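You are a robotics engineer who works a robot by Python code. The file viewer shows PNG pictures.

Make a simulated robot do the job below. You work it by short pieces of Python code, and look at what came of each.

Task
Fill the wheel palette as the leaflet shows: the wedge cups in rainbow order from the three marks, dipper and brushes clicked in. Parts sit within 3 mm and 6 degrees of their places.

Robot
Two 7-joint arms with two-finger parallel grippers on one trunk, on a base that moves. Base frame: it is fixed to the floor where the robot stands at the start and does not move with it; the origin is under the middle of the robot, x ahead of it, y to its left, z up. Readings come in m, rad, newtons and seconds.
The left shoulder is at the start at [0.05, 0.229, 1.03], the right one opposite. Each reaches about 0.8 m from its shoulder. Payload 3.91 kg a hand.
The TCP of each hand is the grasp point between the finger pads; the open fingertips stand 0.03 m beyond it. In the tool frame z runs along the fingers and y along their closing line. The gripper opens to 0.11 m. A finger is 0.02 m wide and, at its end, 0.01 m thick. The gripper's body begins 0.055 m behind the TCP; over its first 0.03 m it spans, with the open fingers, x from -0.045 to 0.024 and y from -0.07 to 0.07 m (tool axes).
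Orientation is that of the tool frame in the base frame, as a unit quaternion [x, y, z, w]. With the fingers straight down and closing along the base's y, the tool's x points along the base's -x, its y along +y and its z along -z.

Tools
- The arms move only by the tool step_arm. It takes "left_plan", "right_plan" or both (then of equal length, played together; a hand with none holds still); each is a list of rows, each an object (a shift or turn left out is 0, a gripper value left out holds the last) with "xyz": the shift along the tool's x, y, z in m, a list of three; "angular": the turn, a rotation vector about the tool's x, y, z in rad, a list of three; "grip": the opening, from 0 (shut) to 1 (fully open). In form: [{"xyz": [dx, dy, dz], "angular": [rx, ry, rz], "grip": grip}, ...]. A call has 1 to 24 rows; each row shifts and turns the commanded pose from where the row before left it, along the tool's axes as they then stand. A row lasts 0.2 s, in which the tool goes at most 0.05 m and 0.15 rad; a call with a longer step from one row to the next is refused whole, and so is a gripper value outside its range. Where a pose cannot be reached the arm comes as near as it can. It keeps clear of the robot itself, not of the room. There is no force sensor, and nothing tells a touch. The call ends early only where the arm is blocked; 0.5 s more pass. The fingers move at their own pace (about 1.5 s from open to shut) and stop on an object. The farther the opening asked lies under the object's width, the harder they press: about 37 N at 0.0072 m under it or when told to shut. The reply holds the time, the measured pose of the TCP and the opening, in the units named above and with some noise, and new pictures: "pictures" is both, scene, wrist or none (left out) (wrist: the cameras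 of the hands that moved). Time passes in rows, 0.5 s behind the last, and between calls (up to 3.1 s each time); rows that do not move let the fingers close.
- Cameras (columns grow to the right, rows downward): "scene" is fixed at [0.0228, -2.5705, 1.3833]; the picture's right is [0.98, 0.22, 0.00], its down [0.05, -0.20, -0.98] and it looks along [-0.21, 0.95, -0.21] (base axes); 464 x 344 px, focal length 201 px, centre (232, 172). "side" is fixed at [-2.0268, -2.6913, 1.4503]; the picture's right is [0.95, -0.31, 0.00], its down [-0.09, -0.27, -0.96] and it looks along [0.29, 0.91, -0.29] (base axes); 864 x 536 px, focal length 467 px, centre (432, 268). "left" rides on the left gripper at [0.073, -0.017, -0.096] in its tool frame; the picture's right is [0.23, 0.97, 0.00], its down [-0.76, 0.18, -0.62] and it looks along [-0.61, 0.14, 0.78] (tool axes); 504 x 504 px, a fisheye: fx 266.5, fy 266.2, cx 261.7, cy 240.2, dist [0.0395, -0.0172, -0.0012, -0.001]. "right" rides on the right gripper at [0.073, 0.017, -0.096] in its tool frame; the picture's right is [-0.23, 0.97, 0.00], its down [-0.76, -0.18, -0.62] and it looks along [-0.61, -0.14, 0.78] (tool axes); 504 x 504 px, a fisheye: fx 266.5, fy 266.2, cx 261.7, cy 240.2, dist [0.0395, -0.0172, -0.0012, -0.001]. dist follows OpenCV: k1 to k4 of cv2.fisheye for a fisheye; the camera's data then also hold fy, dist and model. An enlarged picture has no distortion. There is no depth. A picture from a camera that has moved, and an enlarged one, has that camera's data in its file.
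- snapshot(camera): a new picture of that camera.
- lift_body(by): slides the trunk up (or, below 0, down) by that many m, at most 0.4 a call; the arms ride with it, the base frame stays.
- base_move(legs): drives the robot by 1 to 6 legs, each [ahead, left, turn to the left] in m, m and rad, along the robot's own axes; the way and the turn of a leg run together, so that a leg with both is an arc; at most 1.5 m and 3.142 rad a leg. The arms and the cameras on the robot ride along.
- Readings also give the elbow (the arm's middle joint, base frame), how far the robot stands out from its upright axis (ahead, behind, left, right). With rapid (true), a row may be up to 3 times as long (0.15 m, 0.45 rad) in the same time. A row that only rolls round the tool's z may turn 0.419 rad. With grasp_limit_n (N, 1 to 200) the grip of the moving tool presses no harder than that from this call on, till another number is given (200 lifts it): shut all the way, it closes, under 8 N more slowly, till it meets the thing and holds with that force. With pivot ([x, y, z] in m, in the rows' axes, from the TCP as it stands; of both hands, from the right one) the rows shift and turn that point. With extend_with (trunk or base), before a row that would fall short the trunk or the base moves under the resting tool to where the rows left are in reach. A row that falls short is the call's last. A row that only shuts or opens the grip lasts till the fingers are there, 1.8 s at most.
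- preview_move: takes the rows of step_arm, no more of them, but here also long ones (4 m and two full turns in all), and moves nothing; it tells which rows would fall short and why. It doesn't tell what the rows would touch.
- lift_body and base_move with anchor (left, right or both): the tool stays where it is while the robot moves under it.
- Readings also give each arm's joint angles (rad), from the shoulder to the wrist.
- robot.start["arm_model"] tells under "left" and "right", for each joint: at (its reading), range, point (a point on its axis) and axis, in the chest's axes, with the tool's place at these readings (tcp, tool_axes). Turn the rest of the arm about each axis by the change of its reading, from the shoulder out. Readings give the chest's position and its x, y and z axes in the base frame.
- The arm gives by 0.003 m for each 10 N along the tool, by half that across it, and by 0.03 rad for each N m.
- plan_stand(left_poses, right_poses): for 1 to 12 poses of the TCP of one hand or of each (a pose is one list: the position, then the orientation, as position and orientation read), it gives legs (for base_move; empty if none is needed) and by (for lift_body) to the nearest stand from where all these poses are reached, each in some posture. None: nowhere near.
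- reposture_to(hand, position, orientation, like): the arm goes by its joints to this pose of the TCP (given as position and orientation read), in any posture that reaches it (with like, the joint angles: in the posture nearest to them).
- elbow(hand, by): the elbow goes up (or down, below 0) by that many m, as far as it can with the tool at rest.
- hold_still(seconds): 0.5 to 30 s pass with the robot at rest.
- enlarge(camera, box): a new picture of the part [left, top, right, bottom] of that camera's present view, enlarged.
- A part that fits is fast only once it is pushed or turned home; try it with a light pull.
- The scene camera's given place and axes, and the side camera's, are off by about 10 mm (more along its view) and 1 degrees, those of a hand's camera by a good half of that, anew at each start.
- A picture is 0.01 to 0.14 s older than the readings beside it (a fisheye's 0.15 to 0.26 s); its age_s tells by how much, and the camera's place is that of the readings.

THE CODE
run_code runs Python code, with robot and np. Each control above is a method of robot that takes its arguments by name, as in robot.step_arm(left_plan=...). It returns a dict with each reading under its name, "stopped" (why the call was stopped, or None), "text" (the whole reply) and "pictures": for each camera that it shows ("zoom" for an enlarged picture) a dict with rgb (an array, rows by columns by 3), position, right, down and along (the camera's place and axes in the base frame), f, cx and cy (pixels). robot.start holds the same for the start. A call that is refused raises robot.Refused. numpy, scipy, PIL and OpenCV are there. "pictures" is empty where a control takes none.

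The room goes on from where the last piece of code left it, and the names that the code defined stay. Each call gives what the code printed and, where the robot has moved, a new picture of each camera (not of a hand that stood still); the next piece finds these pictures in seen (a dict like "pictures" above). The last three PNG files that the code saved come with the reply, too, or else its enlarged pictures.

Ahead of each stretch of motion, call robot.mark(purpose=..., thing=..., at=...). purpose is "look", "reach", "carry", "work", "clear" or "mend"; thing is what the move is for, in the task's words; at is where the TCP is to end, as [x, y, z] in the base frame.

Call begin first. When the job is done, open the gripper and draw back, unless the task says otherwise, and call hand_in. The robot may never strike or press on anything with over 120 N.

Request:
begin()

```text
The code runs in /workdir/runs/start0.
time_s: 0.0
left_position: [0.3545, 0.2196, 1.1421]
left_orientation: [-0.001, 1.0, 0.0, 0.0]
left_grip_width: 0.1098
left_joint angles: [2.381, 0.819, -1.607, 1.717, 2.243, -2.011, 1.045]
left_elbow: [0.2085, 0.4423, 1.1941]
right_position: [0.4006, -0.1153, 1.076]
right_orientation: [0.0, 1.0, 0.0, -0.001]
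right_grip_width: 0.1096
right_joint angles: [1.922, 0.525, -1.25, 1.679, -1.18, 2.011, -1.85]
right_elbow: [0.3089, -0.3673, 1.1276]
trunk travel left (down, up): [-0.25, 0.253]
robot x, y, heading: [0.0057, -0.0009, 0.001]
stands out: [0.445, 0.295, 0.505, 0.436]
chest position: [-0.001, -0.0001, 1.0304]
chest axes: [[1.0, 0.0, 0.0], [0.0, 1.0, 0.0], [0.0, 0.0, 1.0]]
at 0 s; pictures: scene, right, left, side
```

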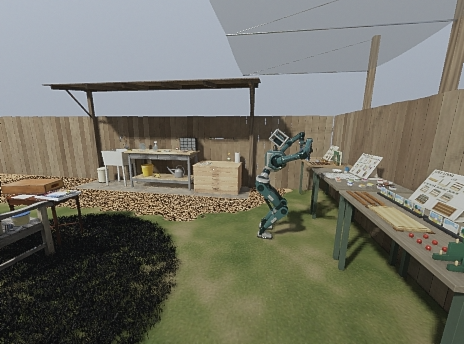

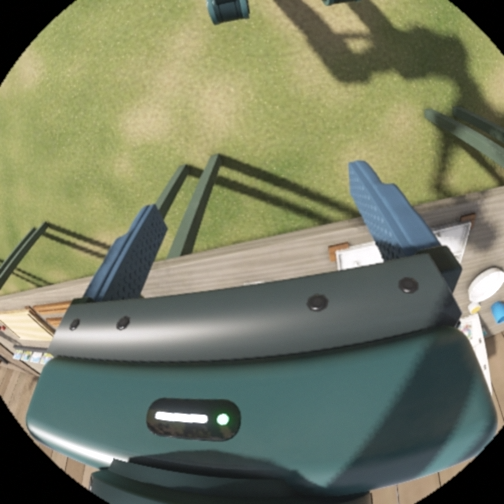

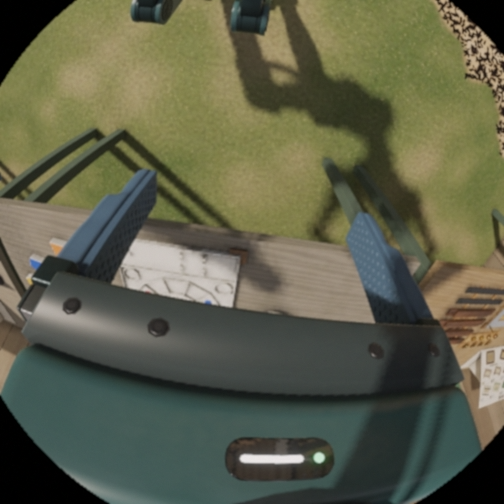

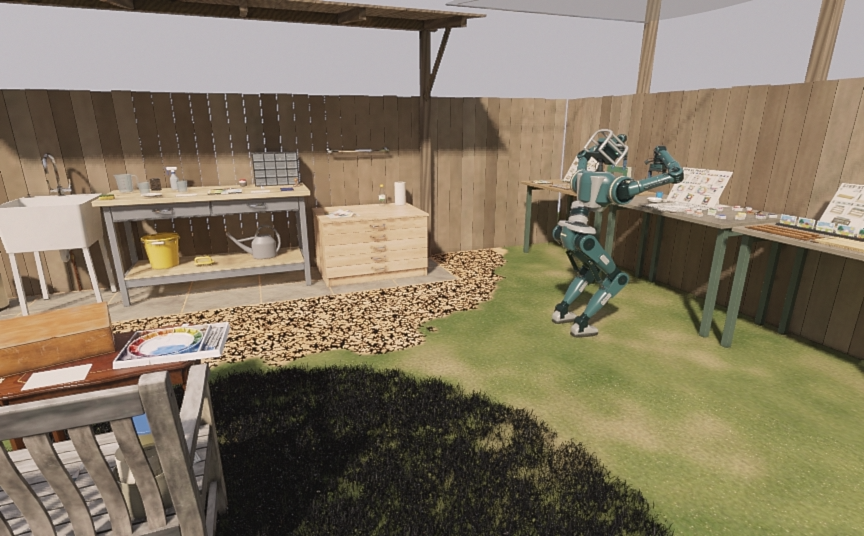

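```python
from PIL import Image
print({k:(v if k not in('pictures','arm_model') else '...') for k,v in robot.start.items()})
print(robot.start['arm_model'])
for k,p in robot.start['pictures'].items():
    print(k,{a:b for a,b in p.items() if a!='rgb'})
def sv(p,n):
    Image.fromarray(p['rgb'] if isinstance(p,dict) else p).save(n)
z=robot.enlarge(camera='side',box=[640,150,790,250])['pictures']['zoom']; sv(z,'a.png'); print(z['rgb'].shape)
z=robot.enlarge(camera='scene',box=[315,140,415,215])['pictures']['zoom']; sv(z,'b.png');print(z['rgb'].shape)
z=robot.enlarge(camera='side',box=[100,300,250,400])['pictures']['zoom']; sv(z,'c.png')
```

```text
{'stopped': None, 'text': 'time_s: 0.0\nleft_position: [0.3545, 0.2196, 1.1421]\nleft_orientation: [-0.001, 1.0, 0.0, 0.0]\nleft_grip_width: 0.1098\nleft_joint angles: [2.381, 0.819, -1.607, 1.717, 2.243, -2.011, 1.045]\nleft_elbow: [0.2085, 0.4423, 1.1941]\nright_position: [0.4006, -0.1153, 1.076]\nright_orientation: [0.0, 1.0, 0.0, -0.001]\nright_grip_width: 0.1096\nright_joint angles: [1.922, 0.525, -1.25, 1.679, -1.18, 2.011, -1.85]\nright_elbow: [0.3089, -0.3673, 1.1276]\ntrunk travel left (down, up): [-0.25, 0.253]\nrobot x, y, heading: [0.0057, -0.0009, 0.001]\nstands out: [0.445, 0.295, 0.505, 0.436]\nchest position: [-0.001, -0.0001, 1.0304]\nchest axes: [[1.0, 0.0, 0.0], [0.0, 1.0, 0.0], [0.0, 0.0, 1.0]]', 'time_s': 0.0, 'left_position': [0.3545, 0.2196, 1.1421], 'left_orientation': [-0.001, 1.0, 0.0, 0.0], 'left_grip_width': 0.1098, 'left_joint angles': [2.381, 0.819, -1.607, 1.717, 2.243, -2.011, 1.045], 'left_elbow': [0.2085, 0.4423, 1.1941], 'right_position': [0.4006, -0.1153, 1.076], 'right_orientation': [0.0, 1.0, 0.0, -0.001], 'right_grip_width': 0.1096, 'right_joint angles': [1.922, 0.525, -1.25, 1.679, -1.18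, 2.011, -1.85], 'right_elbow': [0.3089, -0.3673, 1.1276], 'trunk travel left (down, up)': [-0.25, 0.253], 'robot x, y, heading': [0.0057, -0.0009, 0.001], 'stands out': [0.445, 0.295, 0.505, 0.436], 'chest position': [-0.001, -0.0001, 1.0304], 'chest axes': [[1.0, 0.0, 0.0], [0.0, 1.0, 0.0], [0.0, 0.0, 1.0]], 'pictures': '...', 'arm_model': '...'}
{'left': {'at': [2.37993, 0.81908, -1.60692, 1.7181, 2.24222, -2.0101, 1.04458], 'range': [[-1.15192, 2.96706], [-0.40143, 2.56563], [-2.56563, 2.56563], [0.03491, 2.51327], [-2.86234, 2.86234], [-2.00713, 2.00713], [-3.00197, 3.00197]], 'point': [[0.05, 0.1646, 0.0], [0.05, 0.229, 0.0], [0.0938, 0.2969, 0.046], [0.2067, 0.4418, 0.1633], [0.2613, 0.3792, 0.2154], [0.3541, 0.2196, 0.3022], [0.3541, 0.2195, 0.2472]], 'axis': [[0.0, -1.0, 0.0], [-0.7237, 0.0, 0.6901], [-0.4713, -0.7305, -0.4942], [0.7051, 0.0246, -0.7087], [-0.455, 0.7823, -0.4254], [-0.8645, -0.5026, 0.0003], [0.0001, 0.0003, 1.0]], 'slides': [False, False, False, False, False, False, False], 'tcp': [0.354, 0.2195, 0.1122], 'tool_axes': [[-1.0, -0.0005, 0.0001], [-0.0005, 1.0, -0.0003], [-0.0001, -0.0003, -1.0]]}, 'right': {'at': [1.92231, 0.52604, -1.25035, 1.67883, -1.17914, 2.00992, -1.85005], 'range': [[-1.15192, 2.96706], [-0.40143, 2.56563], [-2.56563, 2.56563], [0.03491, 2.51327], [-2.86234, 2.86234], [-2.00713, 2.00713], [-3.00197, 3.00197]], 'point': [[0.05, -0.1646, 0.0], [0.05, -0.229, 0.0], [0.1255, -0.2757, 0.0277], [0.3085, -0.3682, 0.1015], [0.3493, -0.2929, 0.1492], [0.4002, -0.1154, 0.2359], [0.4002, -0.1154, 0.1809]], 'axis': [[0.0, -1.0, 0.0], [0.3443, 0.0, -0.9389], [0.8119, -0.5021, 0.2977], [-0.4753, -0.2725, 0.8366], [0.2494, 0.8701, 0.4251], [-0.9613, 0.2756, -0.0001], [0.0001, -0.0001, -1.0]], 'slides': [False, False, False, False, False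, False, False], 'tcp': [0.4002, -0.1155, 0.0459], 'tool_axes': [[-1.0, 0.0, -0.0001], [0.0, 1.0, -0.0001], [0.0001, -0.0001, -1.0]]}}
scene {'position': array([ 0.0228, -2.5705,  1.3833]), 'right': array([0.9757, 0.219 , 0.    ]), 'down': array([ 0.0456, -0.2034, -0.978 ]), 'along': array([-0.2142,  0.9543, -0.2084]), 'f': 201.0, 'cx': 232.0, 'cy': 172.0, 'age_s': 0.092}
right {'position': array([ 0.3275, -0.0992,  1.1714]), 'right': array([ 2.279e-01,  9.736e-01, -2.000e-04]), 'down': array([ 0.7615, -0.1782,  0.6232]), 'along': array([ 0.6068, -0.1422, -0.7821]), 'f': 266.5, 'cx': 261.7, 'cy': 240.2, 'fy': 266.2, 'dist': array([ 0.0395, -0.0172, -0.0012, -0.001 ]), 'model': 'fisheye', 'age_s': 0.241}
left {'position': array([0.2822, 0.2027, 1.2361]), 'right': array([-0.227 ,  0.9739,  0.0017]), 'down': array([0.7619, 0.1764, 0.6232]), 'along': array([ 0.6066,  0.1427, -0.7821]), 'f': 266.5, 'cx': 261.7, 'cy': 240.2, 'fy': 266.2, 'dist': array([ 0.0395, -0.0172, -0.0012, -0.001 ]), 'model': 'fisheye', 'age_s': 0.169}
side {'position': array([-2.0268, -2.6913,  1.4503]), 'right': array([ 0.9521, -0.3057,  0.    ]), 'down': array([-0.0878, -0.2734, -0.9579]), 'along': array([ 0.2929,  0.912 , -0.2871]), 'f': 467.1, 'cx': 432.0, 'cy': 268.0, 'age_s': 0.089}
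(536, 864, 3)
(344, 464, 3)
at 0 s; pictures: a.png, b.png, c.png
```

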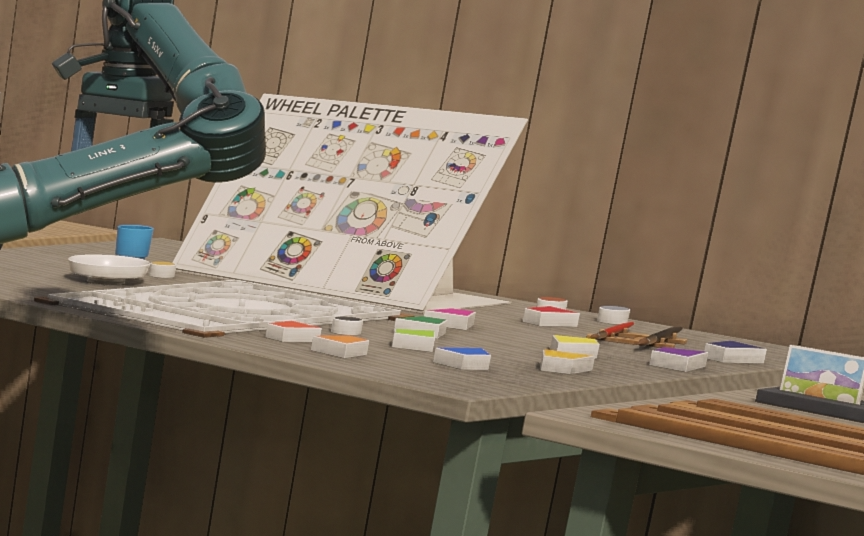

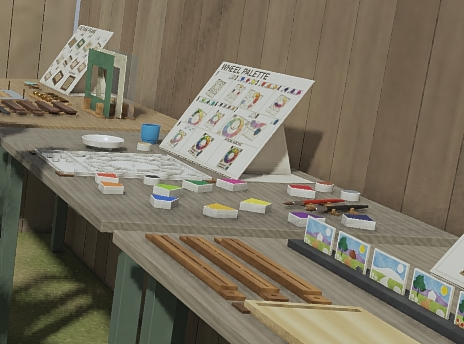

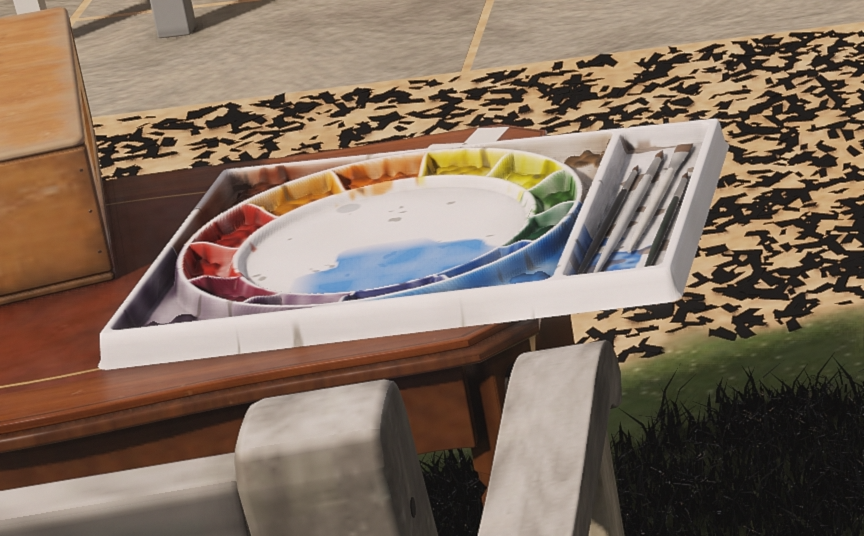

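```python
z=robot.enlarge(camera='side',box=[665,160,737,212])['pictures']['zoom']; sv(z,'a.png'); print(z['rgb'].shape, z['f'])
z=robot.enlarge(camera='side',box=[682,162,734,194])['pictures']['zoom']; sv(z,'b.png'); print(z['rgb'].shape, z['f'])
z=robot.enlarge(camera='side',box=[672,180,724,212])['pictures']['zoom']; sv(z,'c.png'); print(z['rgb'].shape, z['f'])
```

```text
(536, 864, 3) 4814.5
(536, 864, 3) 7473.3
(536, 864, 3) 7473.3
at 0 s; pictures: a.png, b.png, c.png
```

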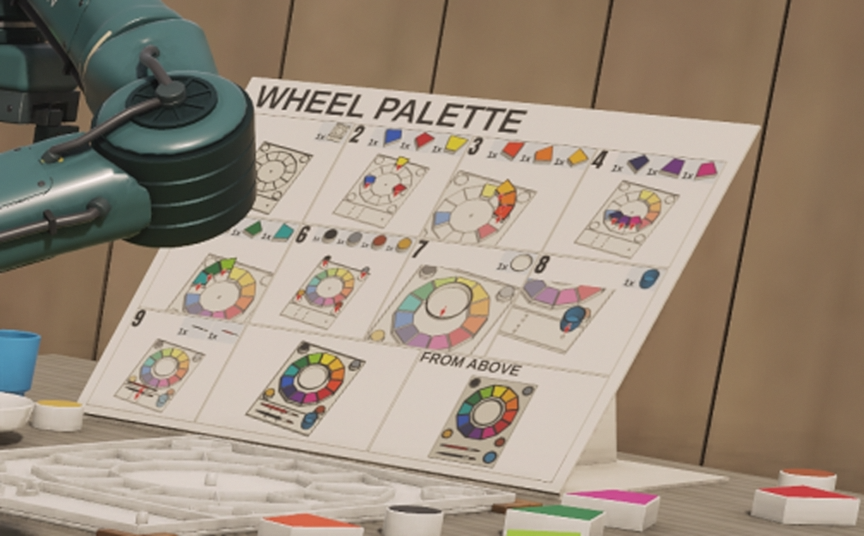

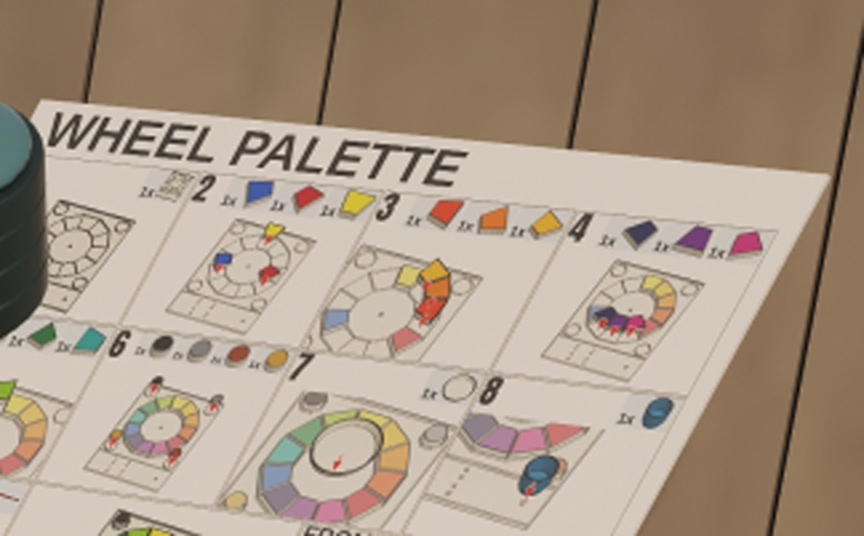

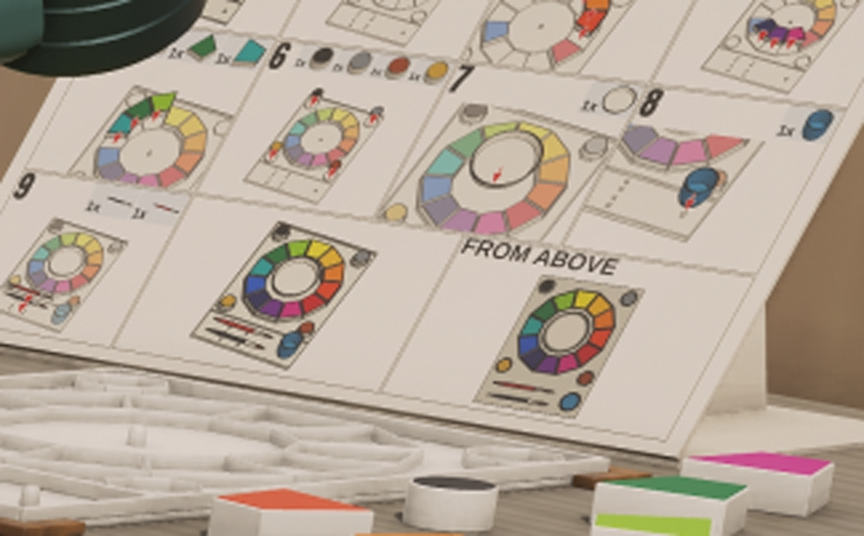

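```python
z=robot.enlarge(camera='left',box=[100,210,280,330])['pictures']['zoom']; sv(z,'a.png'); print(z['rgb'].shape, {a:b for a,b in z.items() if a!='rgb'})
z=robot.enlarge(camera='right',box=[320,200,504,360])['pictures']['zoom']; sv(z,'b.png'); print(z['rgb'].shape, z['f'])
z=robot.enlarge(camera='scene',box=[315,155,400,205])['pictures']['zoom']; sv(z,'c.png'); print(z['rgb'].shape, z['f'])
```

```text
(504, 504, 3) {'position': array([0.2822, 0.2027, 1.2361]), 'right': array([-0.227 ,  0.9739,  0.0017]), 'down': array([0.7619, 0.1764, 0.6232]), 'along': array([ 0.6066,  0.1427, -0.7821]), 'f': 642.8, 'cx': 457.9, 'cy': 165.6, 'age_s': 0.169}
(504, 504, 3) 436.2
(344, 464, 3) 1097.2
at 0 s; pictures: a.png, b.png, c.png
```

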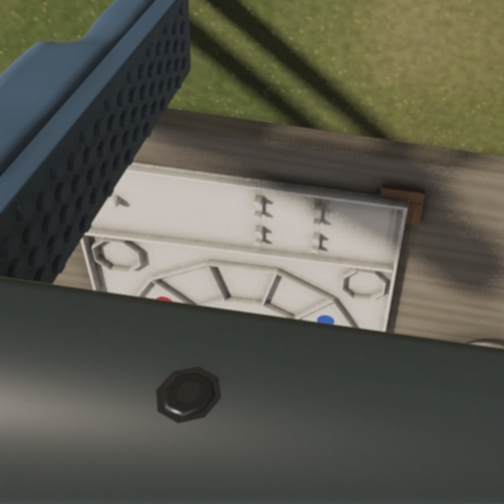

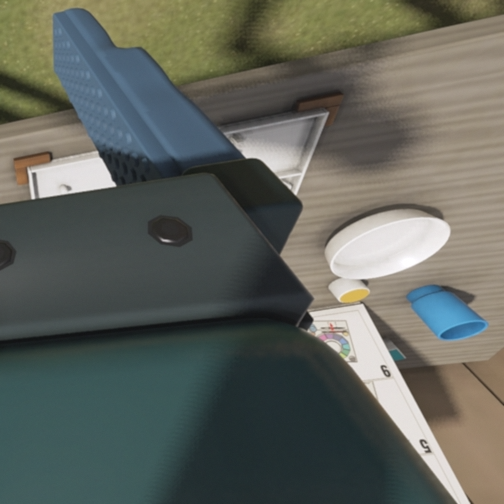

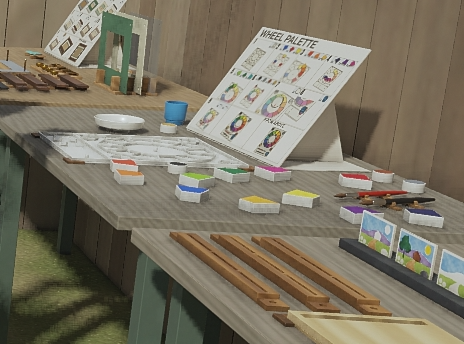

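```python
import cv2, pickle
from scipy.spatial.transform import Rotation as Rot
from scipy.optimize import least_squares
def camR(p):
    R=np.array([p['right'],p['down'],p['along']],float).T
    U,S,Vt=np.linalg.svd(R); return U@Vt
def ray(p,u,v):
    if p.get('model')=='fisheye':
        K=np.array([[p['f'],0,p['cx']],[0,p['fy'],p['cy']],[0,0,1]])
        x=(u-p['cx'])/p['f']; y=(v-p['cy'])/p['fy']; td=np.hypot(x,y); k=p['dist']; t=td
        for _ in range(20):
            t=td/(1+k[0]*t**2+k[1]*t**4+k[2]*t**6+k[3]*t**8)
        d=np.array([np.sin(t)*x/max(td,1e-12),np.sin(t)*y/max(td,1e-12),np.cos(t)])
    else:
        d=np.array([(u-p['cx'])/p['f'],(v-p['cy'])/p.get('fy',p['f']),1.])
    d=camR(p)@d
    return np.array(p['position'],float),d/np.linalg.norm(d)
def proj(p,X):
    X=np.asarray(X,float); c=(X-p['position'])@camR(p)
    if p.get('model')=='fisheye':
        r=np.hypot(c[...,0],c[...,1]); t=np.arctan2(r,c[...,2]); k=p['dist']
        td=t*(1+k[0]*t**2+k[1]*t**4+k[2]*t**6+k[3]*t**8); s=td/np.maximum(r,1e-12)
        return np.stack([p['f']*c[...,0]*s+p['cx'],p['fy']*c[...,1]*s+p['cy']],-1)
    return np.stack([p['f']*c[...,0]/c[...,2]+p['cx'],p['f']*c[...,1]/c[...,2]+p['cy']],-1)
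def onz(p,u,v,z):
    o,d=ray(p,u,v); return o+d*(z-o[2])/d[2]
def tri(rs):
    A=np.zeros((3,3));b=np.zeros(3)
    for o,d in rs:
        M=np.eye(3)-np.outer(d,d);A+=M;b+=M@o
    X=np.linalg.solve(A,b)
    return X,[round(float(np.linalg.norm(np.cross(X-o,d))),4) for o,d in rs]
np.set_printoptions(precision=4,suppress=True,linewidth=150)
zl=robot.enlarge(camera='left',box=[100,210,280,330])['pictures']['zoom']
zr=robot.enlarge(camera='right',box=[320,200,504,360])['pictures']['zoom']
zs=robot.enlarge(camera='side',box=[640,150,790,250])['pictures']['zoom']
zc=robot.enlarge(camera='scene',box=[315,155,400,205])['pictures']['zoom']
print(tri([ray(zl,407,205),ray(zr,328,110)]))
print(tri([ray(zl,424,190),ray(zr,342,93)]))
print('dipper top',tri([ray(zs,134,226),ray(zc,176,102),ray(zr,462,328)]))
print('ochre',tri([ray(zs,162,264),ray(zc,169,125),ray(zr,353,295)]))
for n,a,b in [('blue',(462,351),(191,189)),('red',(551,310),(356,176)),('yel',(575,340),(301,194)),('yor',(567,355),(259,201)),('ind',(737,345),(424,212)),('vio',(679,352),(360,210)),('ror',(293,324),(124,162)),('or',(340,339),(128,174)),('mag',(450,312),(273,169)),('gr',(420,320),(232,171)),('ygr',(414,332),(196,177)),('blk',(347,318),(177,164)),('grey',(614,308),(414,181)),('sienna',(552,299),(383,171))]:
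    print(n,tri([ray(zs,*a),ray(zc,*b)]))
```

```text
(array([0.6487, 0.2448, 0.8244]), [0.0037, 0.0037])
(array([0.6352, 0.2565, 0.8179]), [0.003, 0.003])
dipper top (array([0.9759, 0.4499, 0.8996]), [0.0383, 0.0311, 0.0084])
ochre (array([0.9334, 0.3409, 0.8608]), [0.035, 0.0315, 0.005])
blue (array([ 0.7769, -0.3257,  0.8603]), [0.0262, 0.0262])
red (array([ 1.1276, -0.1526,  0.8647]), [0.0288, 0.0288])
yel (array([ 0.9627, -0.3265,  0.8631]), [0.0274, 0.0274])
yor (array([ 0.8679, -0.3949,  0.8618]), [0.0266, 0.0266])
ind (array([ 1.1171, -0.4222,  0.8651]), [0.0269, 0.0269])
vio (array([ 1.018 , -0.4236,  0.8624]), [0.0265, 0.0265])
ror (array([ 0.7116, -0.1256,  0.8636]), [0.028, 0.028])
or (array([ 0.6954, -0.2173,  0.8599]), [0.028, 0.028])
mag (array([ 0.9954, -0.1124,  0.862 ]), [0.0291, 0.0291])
gr (array([ 0.9095, -0.1431,  0.8606]), [0.029, 0.029])
ygr (array([ 0.8202, -0.2151,  0.8611]), [0.0289, 0.0289])
blk (array([ 0.8164, -0.1127,  0.863 ]), [0.0291, 0.0291])
grey (array([ 1.22  , -0.1701,  0.8649]), [0.0294, 0.0294])
sienna (array([ 1.2021, -0.0911,  0.8653]), [0.0302, 0.0302])
at 0 s; pictures: 012_zoom.png, 013_zoom.png, 014_zoom.png
```

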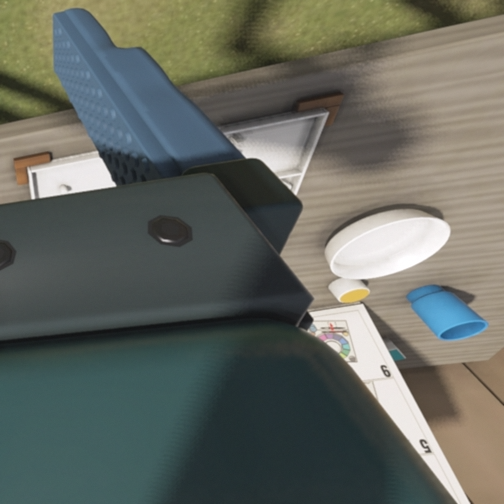

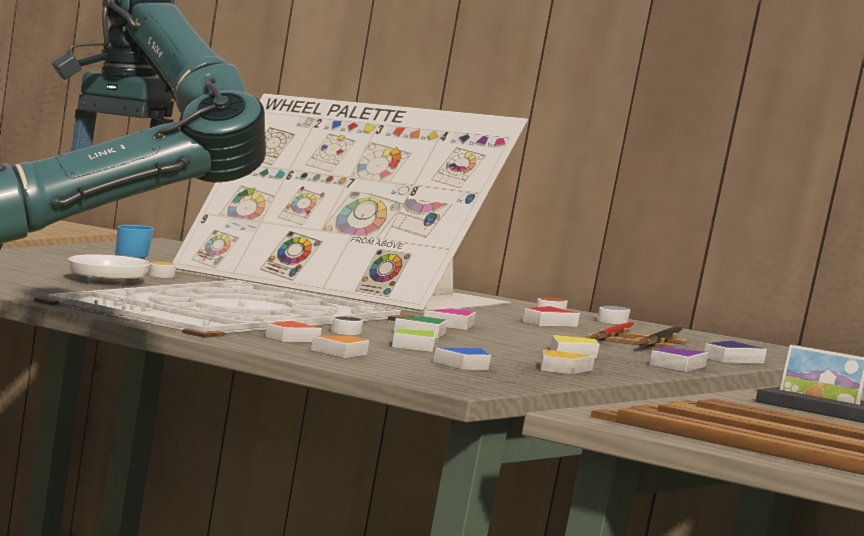

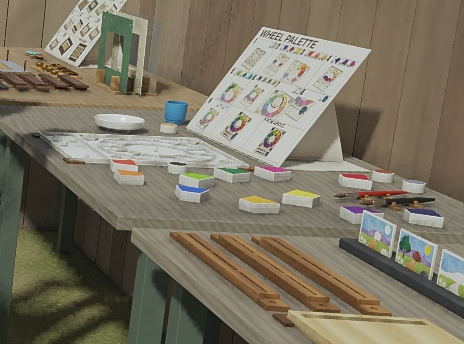

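```python
z1=robot.enlarge(camera='side',box=[590,130,710,220])['pictures']['zoom']; sv(z1,'a.png')
z2=robot.enlarge(camera='scene',box=[270,125,330,170])['pictures']['zoom']; sv(z2,'b.png')
z3=robot.enlarge(camera='scene',box=[240,120,400,280])['pictures']['zoom']; sv(z3,'c.png')
S=robot.start
for h in ('left','right'):
    P=np.array(S[h+'_position']); R=Rot.from_quat(S[h+'_orientation']).as_matrix()
    for s in (-1,1):
        X=P+R@np.array([0,s*0.06,0.03]); print(h,s,X,proj(z1,X),proj(z2,X))
for n,(u,v) in dict(dish=(388,240),ochre=(349,290),dip=(425,293),teal=(398,352),tr=(28,168),tl=(328,110),edge1=(0,123),edge2=(504,15),leaf=(362,305),far=(490,358)).items():
    print(n,onz(zr,u,v,0.825))
```

```text
left -1 [0.3546 0.1596 1.1121] [277.4243 277.4095] [258.8109 196.2963]
left 1 [0.3544 0.2796 1.1121] [212.4172 268.3788] [250.4557 189.3323]
right -1 [ 0.4005 -0.1753  1.046 ] [507.6544 364.2043] [315.3761 264.754 ]
right 1 [ 0.4005 -0.0553  1.046 ] [429.5293 351.4644] [303.3686 253.5928]
dish [0.8704 0.3819 0.825 ]
ochre [0.9773 0.377  0.825 ]
dip [1.0091 0.4819 0.825 ]
teal [1.1888 0.5221 0.825 ]
tr [ 0.6522 -0.0393  0.825 ]
tl [0.643  0.2417 0.825 ]
edge1 [ 0.5873 -0.0627  0.825 ]
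edge2 [0.5727 0.3478 0.825 ]
leaf [1.0227 0.4095 0.825 ]
far [1.246  0.6787 0.825 ]
at 0 s; pictures: a.png, b.png, c.png
```

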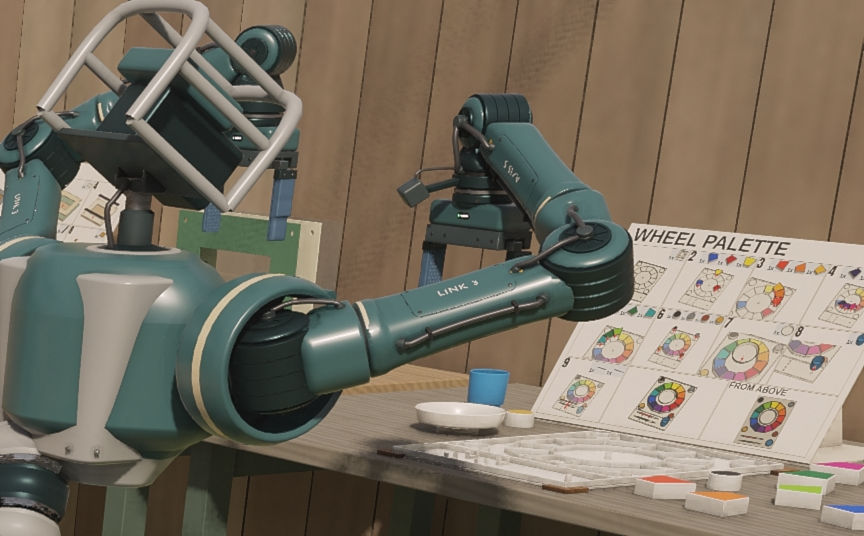

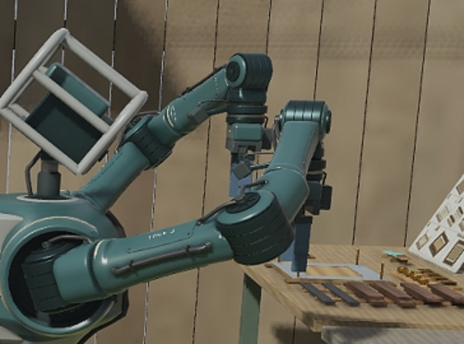

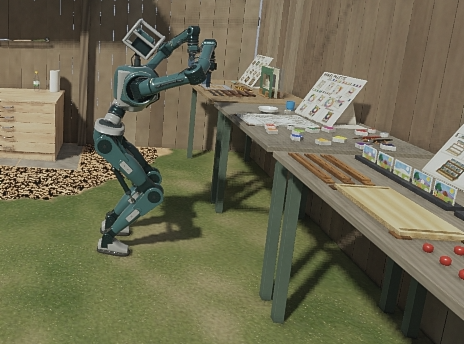

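```python
def adj(p,x):
    q=dict(p); R=Rot.from_rotvec(x[:3]).as_matrix()@camR(p)
    q['right'],q['down'],q['along']=R[:,0],R[:,1],R[:,2]; q['position']=np.array(p['position'])+x[3:6]; return q
obs={}
for n,a,b in [('blue',(462,351),(191,189)),('red',(551,310),(356,176)),('yel',(575,340),(301,194)),('yor',(567,355),(259,201)),('ind',(737,345),(424,212)),('vio',(679,352),(360,210)),('ror',(293,324),(124,162)),('or',(340,339),(128,174)),('mag',(450,312),(273,169)),('gr',(420,320),(232,171)),('ygr',(414,332),(196,177)),('blk',(347,318),(177,164)),('grey',(614,308),(414,181)),('sienna',(552,299),(383,171))]:
    obs[n]=[(0,zs,a),(1,zc,b)]
obs['dip']=[(0,zs,(134,226)),(1,zc,(176,102)),(2,zr,(462,328))]
obs['ochre']=[(0,zs,(162,264)),(1,zc,(169,125)),(2,zr,(353,295))]
obs['dish']=[(0,zs,(109,260)),(1,zc,(119,119)),(2,zr,(388,244))]
obs['tl']=[(3,zl,(407,205)),(2,zr,(328,110)),(0,zs,(52,294)),(1,zc,(41,133))]
obs['tr']=[(2,zr,(28,168)),(0,zs,(217,324)),(1,zc,(85,156))]
obs['leafL']=[(2,zr,(362,305)),(0,zs,(174,268)),(1,zc,(187,134))]
obs['leafR']=[(0,zs,(425,309)),(1,zc,(279,167))]
obs['leafTR']=[(0,zs,(528,119)),(1,zc,(372,50))]
obs['leafTL']=[(0,zs,(263,94)),(1,zc,(263,27))]
obs['tabNR']=[(0,zs,(468,402)),(1,zc,(118,217))]
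obs['br_red']=[(0,zs,(618,328)),(1,zc,(380,193))]
known=[(0,z1,(277,240),[0.3546,0.1596,1.1121]),(0,z1,(211,231),[0.3544,0.2796,1.1121]),(1,z2,(300,273),[0.4005,-0.1753,1.046])]
names=list(obs)
X0=np.array([tri([ray(p,*uv) for _,p,uv in obs[n]])[0] for n in names])
tops=['blue','red','yel','yor','ind','vio','ror','or','mag','gr','ygr','blk','grey','sienna','ochre']
def res(x):
    c=x[:24].reshape(4,6); X=x[24:].reshape(-1,3); r=[]
    for i in range(4): r+=list(c[i,:3]/(0.017 if i<2 else 0.009))+list(c[i,3:]/(0.01 if i<2 else 0.005))
    for n,Xi in zip(names,X):
        for i,p,uv in obs[n]: r+=list((proj(adj(p,c[i]),Xi)-uv)/2)
    for i,p,uv,Xi in known: r+=list((proj(adj(p,c[i]),Xi)-uv)/3)
    zt=np.array([X[names.index(n),2] for n in tops]); r+=list((zt-zt.mean())/0.002)
    return np.array(r)
so=least_squares(res,np.r_[np.zeros(24),X0.ravel()],loss='soft_l1')
CC=so.x[:24].reshape(4,6); print(CC, so.cost)
rough=dict(zip(names,so.x[24:].reshape(-1,3)))
for n in names: print(n,rough[n])
print('teal',onz(adj(zr,CC[2]),398,352,rough['red'][2]))
```

```text
[[-0.0101  0.0071 -0.0013  0.0016  0.0022  0.0006]
 [ 0.0072 -0.0001 -0.0085 -0.002  -0.0036 -0.0046]
 [-0.0069 -0.0015  0.0074  0.009   0.0001  0.0056]
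 [-0.0023 -0.0002 -0.0021  0.0002 -0.0018 -0.    ]] 13.877984803067065
blue [ 0.8061 -0.3026  0.8374]
red [ 1.1685 -0.1215  0.838 ]
yel [ 0.9978 -0.3001  0.8381]
yor [ 0.8996 -0.371   0.8379]
ind [ 1.1565 -0.3949  0.8384]
vio [ 1.0531 -0.3988  0.8376]
ror [ 0.7433 -0.0973  0.8387]
or [ 0.724  -0.1929  0.8375]
mag [ 1.0317 -0.0834  0.8374]
gr [ 0.9429 -0.1161  0.8371]
ygr [ 0.8521 -0.1889  0.8377]
blk [ 0.8499 -0.0837  0.8382]
grey [ 1.2635 -0.1381  0.8378]
sienna [ 1.246  -0.0576  0.838 ]
dip [1.0189 0.489  0.8769]
ochre [0.974  0.3747 0.838 ]
dish [0.8504 0.3553 0.8514]
tl [0.6488 0.2406 0.8301]
tr [ 0.6721 -0.0403  0.8329]
leafL [1.0372 0.4191 0.8218]
leafR [ 1.0743 -0.0066  0.8254]
leafTR [1.225  0.0137 1.0813]
leafTL [1.1764 0.4326 1.0818]
tabNR [ 0.6347 -0.4672  0.8163]
br_red [ 1.1647 -0.2259  0.8309]
teal [1.1684 0.5077 0.838 ]
at 0 s; pictures: none, as the robot has not moved
```

```python
z4=robot.enlarge(camera='side',box=[520,160,760,350])['pictures']['zoom']; sv(z4,'a.png')
z5=robot.enlarge(camera='scene',box=[245,140,335,245])['pictures']['zoom']
q=adj(z5,CC[1]); im=cv2.resize(z5['rgb'],None,fx=3,fy=3,interpolation=cv2.INTER_CUBIC)
for x in np.arange(-0.3,0.65,0.1):
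    a=proj(q,[x,0,0])*3;b=proj(q,[x,0,1.2])*3; cv2.line(im,tuple(a.astype(int)),tuple(b.astype(int)),(255,255,0),1); cv2.putText(im,'%.1f'%x,tuple(b.astype(int)),0,0.5,(255,0,0),1)
for z in np.arange(0,1.21,0.1):
    a=proj(q,[-0.3,0,z])*3;b=proj(q,[0.6,0,z])*3; cv2.line(im,tuple(a.astype(int)),tuple(b.astype(int)),(255,255,0),1); cv2.putText(im,'%.1f'%z,tuple(b.astype(int)),0,0.5,(255,0,0),1)
sv(im,'b.png')
for nm,P in [('grey',[1.2635,-0.138,0.83]),('red',[1.1685,-0.1215,0.83]),('blue',[0.806,-0.30,0.83])]:
    r=robot.plan_stand(right_poses=[P+[0,1,0,0]]); print(nm,r['text'] if isinstance(r,dict) else r)
```

```text
grey legs: None
by: None
red legs: [[0.45, -0.15, 0.0], [0.0, 0.0, 1.571]]
by: -0.1
blue legs: [[0.3, 0.0, 0.0]]
by: 0.0
at 0 s; pictures: scene, side, a.png, b.png
```

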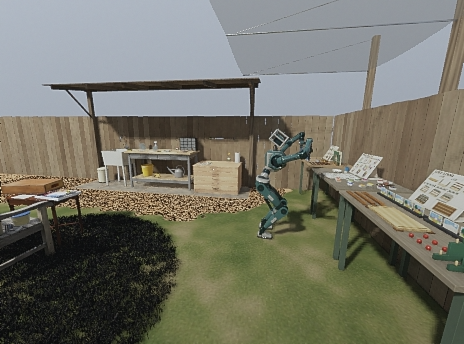

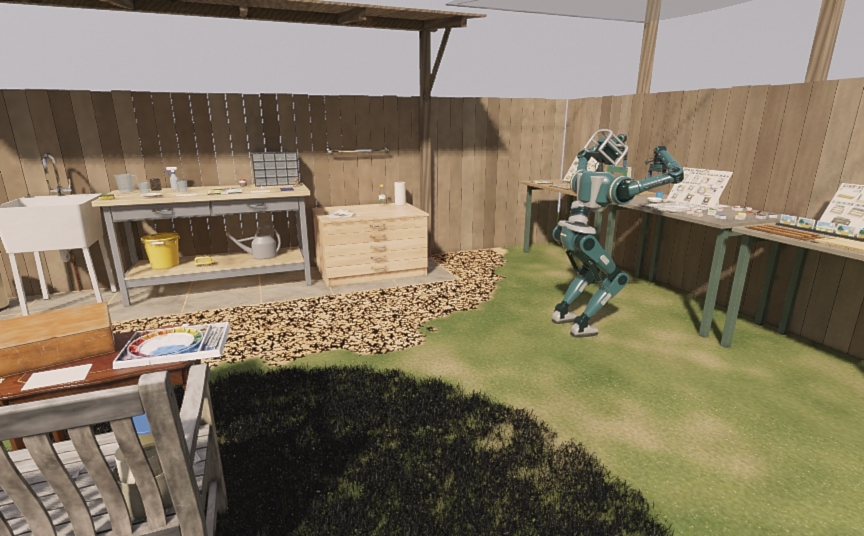

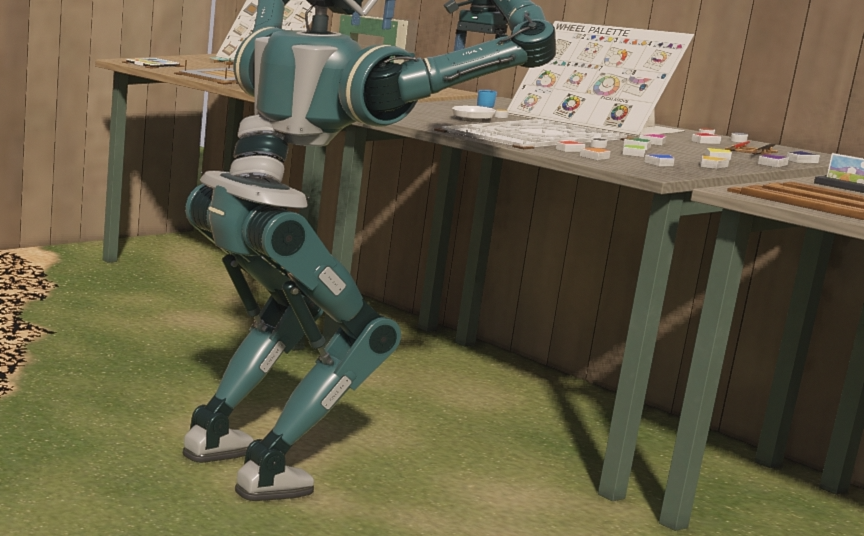

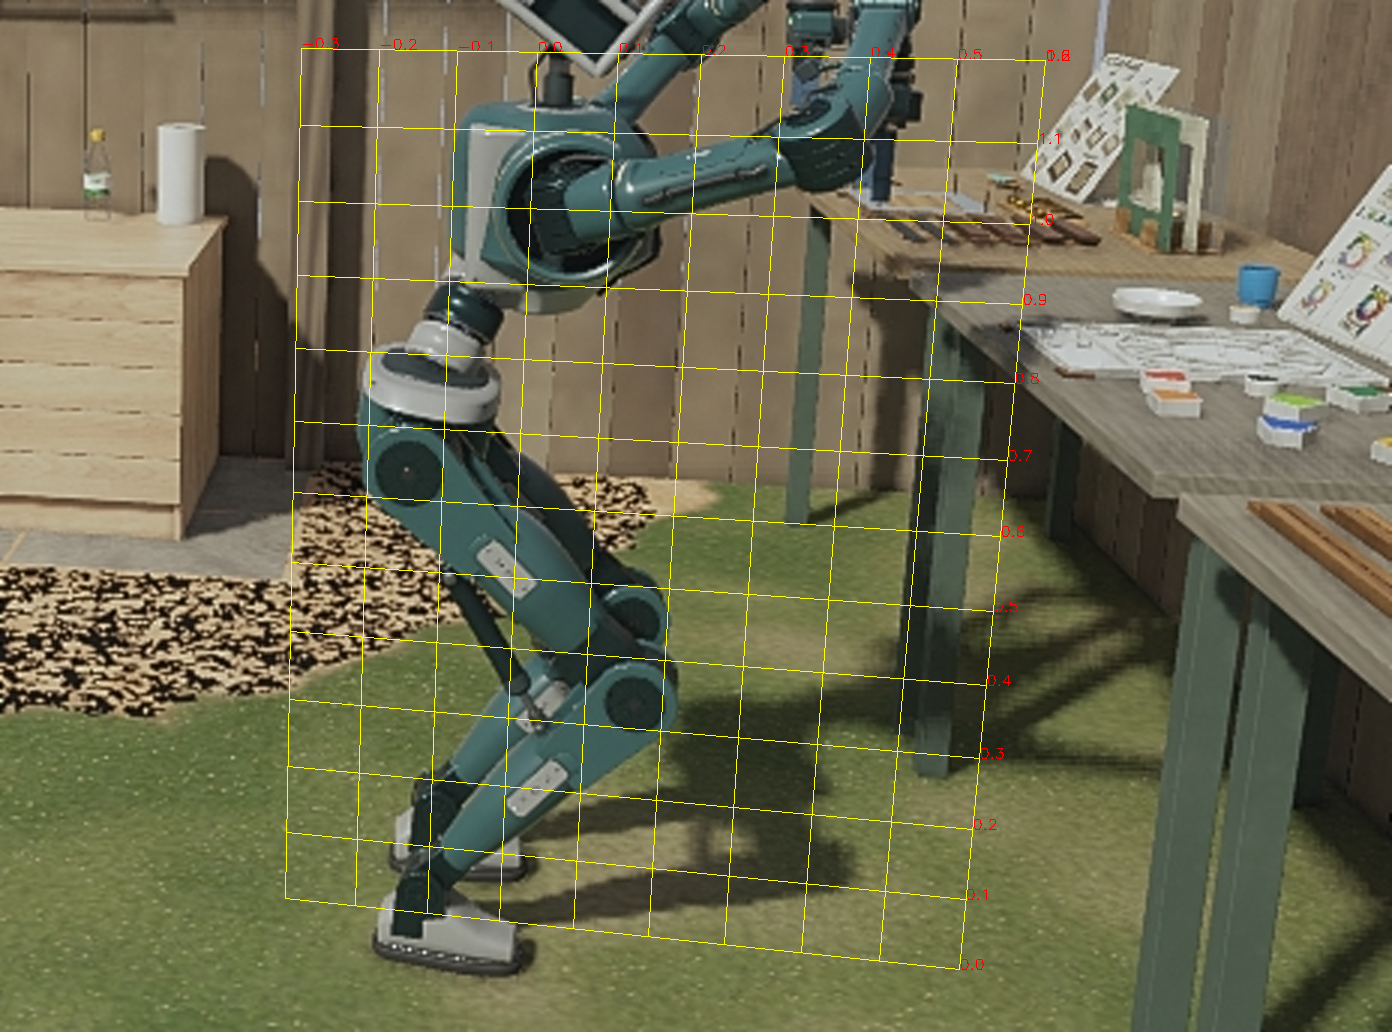

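```python
AM=robot.start['arm_model']
def fk(h,q,full=False):
    m=AM[h]; R=np.eye(3); t=np.zeros(3); pts=[];axs=[]
    for i in range(7):
        p=R@np.array(m['point'][i])+t; a=R@np.array(m['axis'][i]); a/=np.linalg.norm(a)
        pts.append(p);axs.append(a)
        Ri=Rot.from_rotvec(a*(q[i]-m['at'][i])).as_matrix()
        R=Ri@R; t=Ri@(t-p)+p
    P=R@np.array(m['tcp'])+t; Rt=R@np.array(m['tool_axes']).T
    return (P,Rt,np.array(pts),np.array(axs)) if full else (P,Rt)
for h in ('left','right'):
    P,Rt,pts,axs=fk(h,robot.start[h+'_joint angles'],True); print(P+robot.start['chest position'], np.linalg.norm(pts[3]-pts[1]),np.linalg.norm(pts[5]-pts[3]))
    q=np.array(AM[h]['at']); q[3]=0.035; P,Rt,pts,axs=fk(h,q,True); print(np.linalg.norm(pts[5]-pts[1]))
for i in range(3):
    r=robot.snapshot(camera='right'); print(r.keys() if i==0 else '', r['text'], r['pictures']['right']['position'])
r=robot.preview_move(right_plan=[{'xyz':[-0.3,0,0.1]}]); print(r['text'])
import inspect; print([a for a in dir(robot) if not a.startswith('_')])
```

```text
[0.3529 0.2195 1.1431] 0.3106535366578036 0.30065397196348814
0.6106007006889634
[ 0.3991 -0.1154  1.0762] 0.31064632659319535 0.30063281748428083
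0.6105734433111193
dict_keys(['stopped', 'text', 'taken', 'pictures']) taken [ 0.3275 -0.0992  1.1714]
 taken [ 0.3275 -0.0992  1.1714]
 taken [ 0.3275 -0.0992  1.1714]
right hand would fall short: row 1 (row 1: the arm is stretched; short by 0.075 m and 0.0 rad; no clear posture reaches the last pose from here; it does with the base 0.1 m ahead and 0.0 to the left and the trunk moved by 0.15; with extend_with the robot looks for a place from which the rows are in reach)
['Refused', 'start']
at 0 s; pictures: scene, side
```

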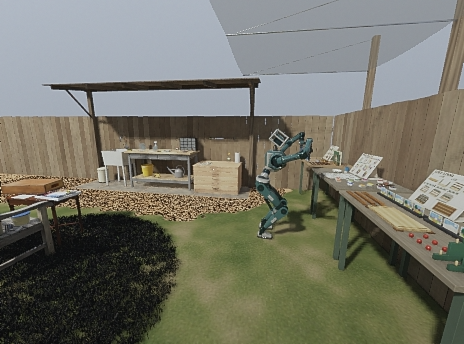

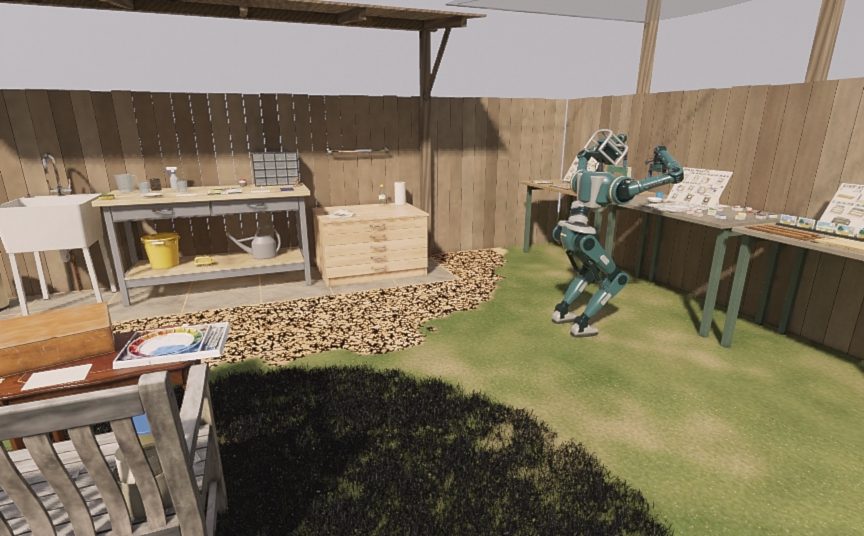

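```python
LOG=[]   # views: dict(hand, reading, pics)
def grab(cam,boxes):
    return [robot.enlarge(camera=cam,box=[int(v) for v in b])['pictures']['zoom'] for b in boxes]
V0L=grab('left',[[110,230,194,314],[170,235,254,319]]); V0R=grab('right',[[320,215,404,299],[410,205,494,289]])
F0={'left':robot.snapshot(camera='left')['pictures']['left'],'right':robot.snapshot(camera='right')['pictures']['right']}
robot.mark(purpose='reach',thing='blue wedge cup',at=[0.85,-0.115,1.136])
r=robot.lift_body(by=0.06); print(r['text'])
r=robot.base_move(legs=[[0.45,0,0]]); print(r['text']); last=r
```

```text
time_s: 1.3
left_position: [0.3554, 0.2208, 1.2011]
left_orientation: [-0.001, 1.0, 0.0, -0.001]
left_grip_width: 0.1098
left_joint angles: [2.381, 0.819, -1.607, 1.719, 2.243, -2.011, 1.045]
left_elbow: [0.2071, 0.4404, 1.252]
right_position: [0.3994, -0.1156, 1.1348]
right_orientation: [0.0, 1.0, 0.0, -0.001]
right_grip_width: 0.1096
right_joint angles: [1.922, 0.527, -1.25, 1.679, -1.18, 2.011, -1.85]
right_elbow: [0.3076, -0.3678, 1.1922]
trunk travel left (down, up): [-0.31, 0.193]
robot x, y, heading: [0.0057, -0.0009, 0.001]
stands out: [0.445, 0.295, 0.505, 0.436]
chest position: [0.0001, 0.0006, 1.0894]
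chest axes: [[1.0, 0.0, -0.0002], [0.0, 1.0, 0.0], [0.0002, 0.0, 1.0]]
time_s: 4.3
left_position: [0.8041, 0.2168, 1.2037]
left_orientation: [0.003, 1.0, 0.0, 0.0]
left_grip_width: 0.1098
left_joint angles: [2.381, 0.819, -1.607, 1.717, 2.243, -2.011, 1.044]
left_elbow: [0.6579, 0.4415, 1.25]
right_position: [0.8479, -0.1189, 1.1361]
right_orientation: [0.003, 1.0, 0.0, -0.001]
right_grip_width: 0.1096
right_joint angles: [1.922, 0.525, -1.25, 1.679, -1.18, 2.011, -1.85]
right_elbow: [0.7566, -0.3708, 1.193]
trunk travel left (down, up): [-0.31, 0.193]
robot x, y, heading: [0.4462, 0.0004, -0.007]
stands out: [0.445, 0.295, 0.505, 0.436]
chest position: [0.4488, -0.0011, 1.0909]
chest axes: [[1.0, -0.0055, -0.0002], [0.0055, 1.0, 0.0], [0.0002, 0.0, 1.0]]
at 4 s; pictures: scene, right, left, side, 030_zoom.png, 031_zoom.png, 032_zoom.png
```

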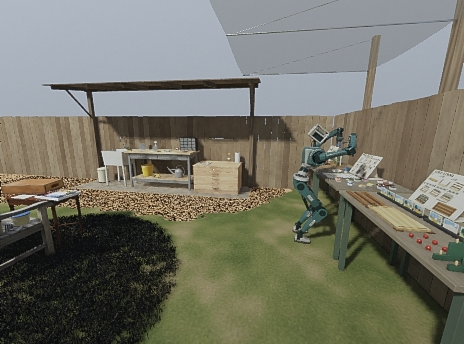

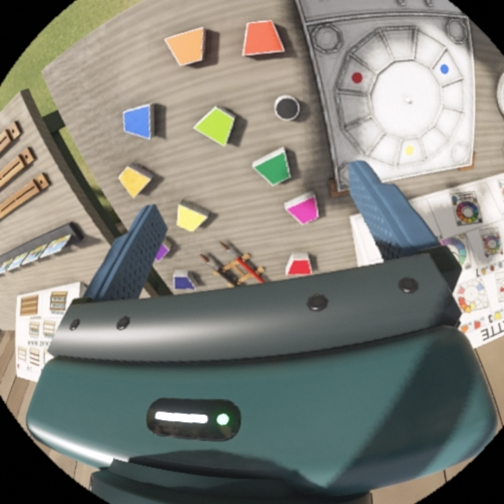

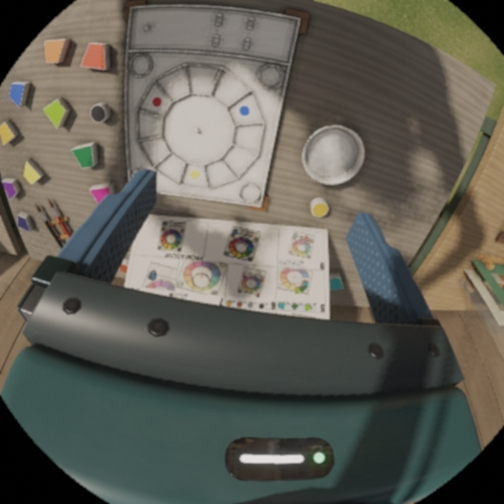

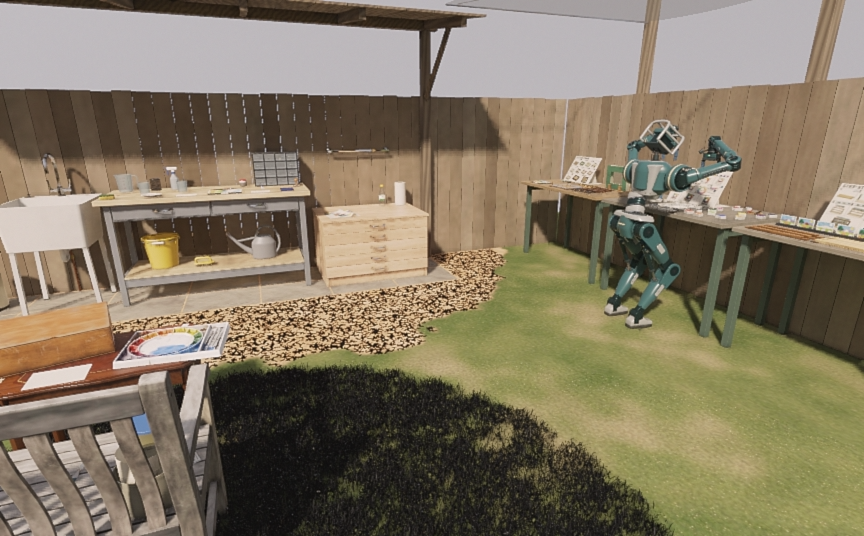

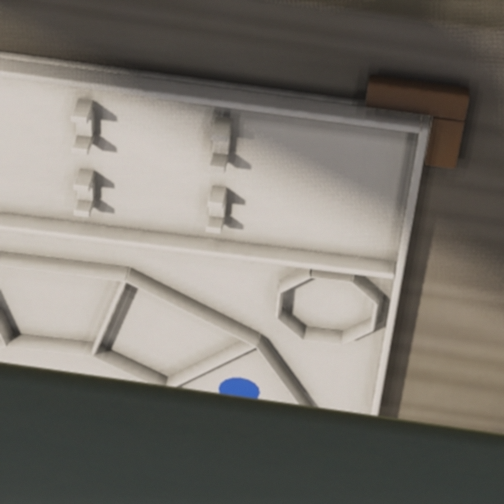

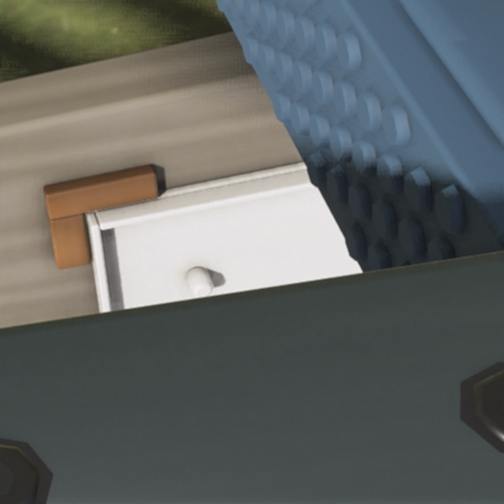

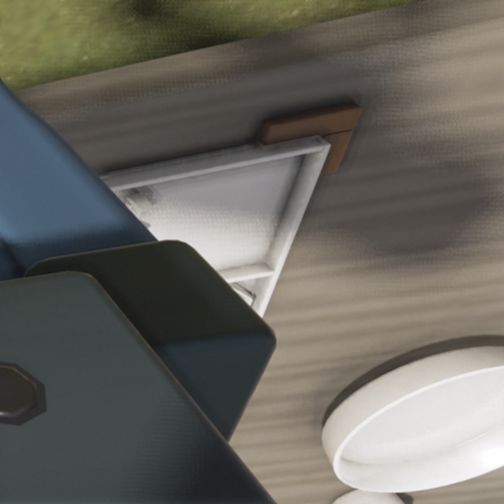

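```python
R1=last
F1={'left':robot.snapshot(camera='left')['pictures']['left'],'right':robot.snapshot(camera='right')['pictures']['right']}
L=grab('left',[[130,205,214,289],[200,210,284,294],[255,220,339,304]])
for z,n in zip(L,'abc'):
    sv(cv2.resize(z['rgb'][::-1,::-1],None,fx=2,fy=2,interpolation=cv2.INTER_CUBIC),n+'.png')
```

```text
at 4 s; pictures: a.png, b.png, c.png
```

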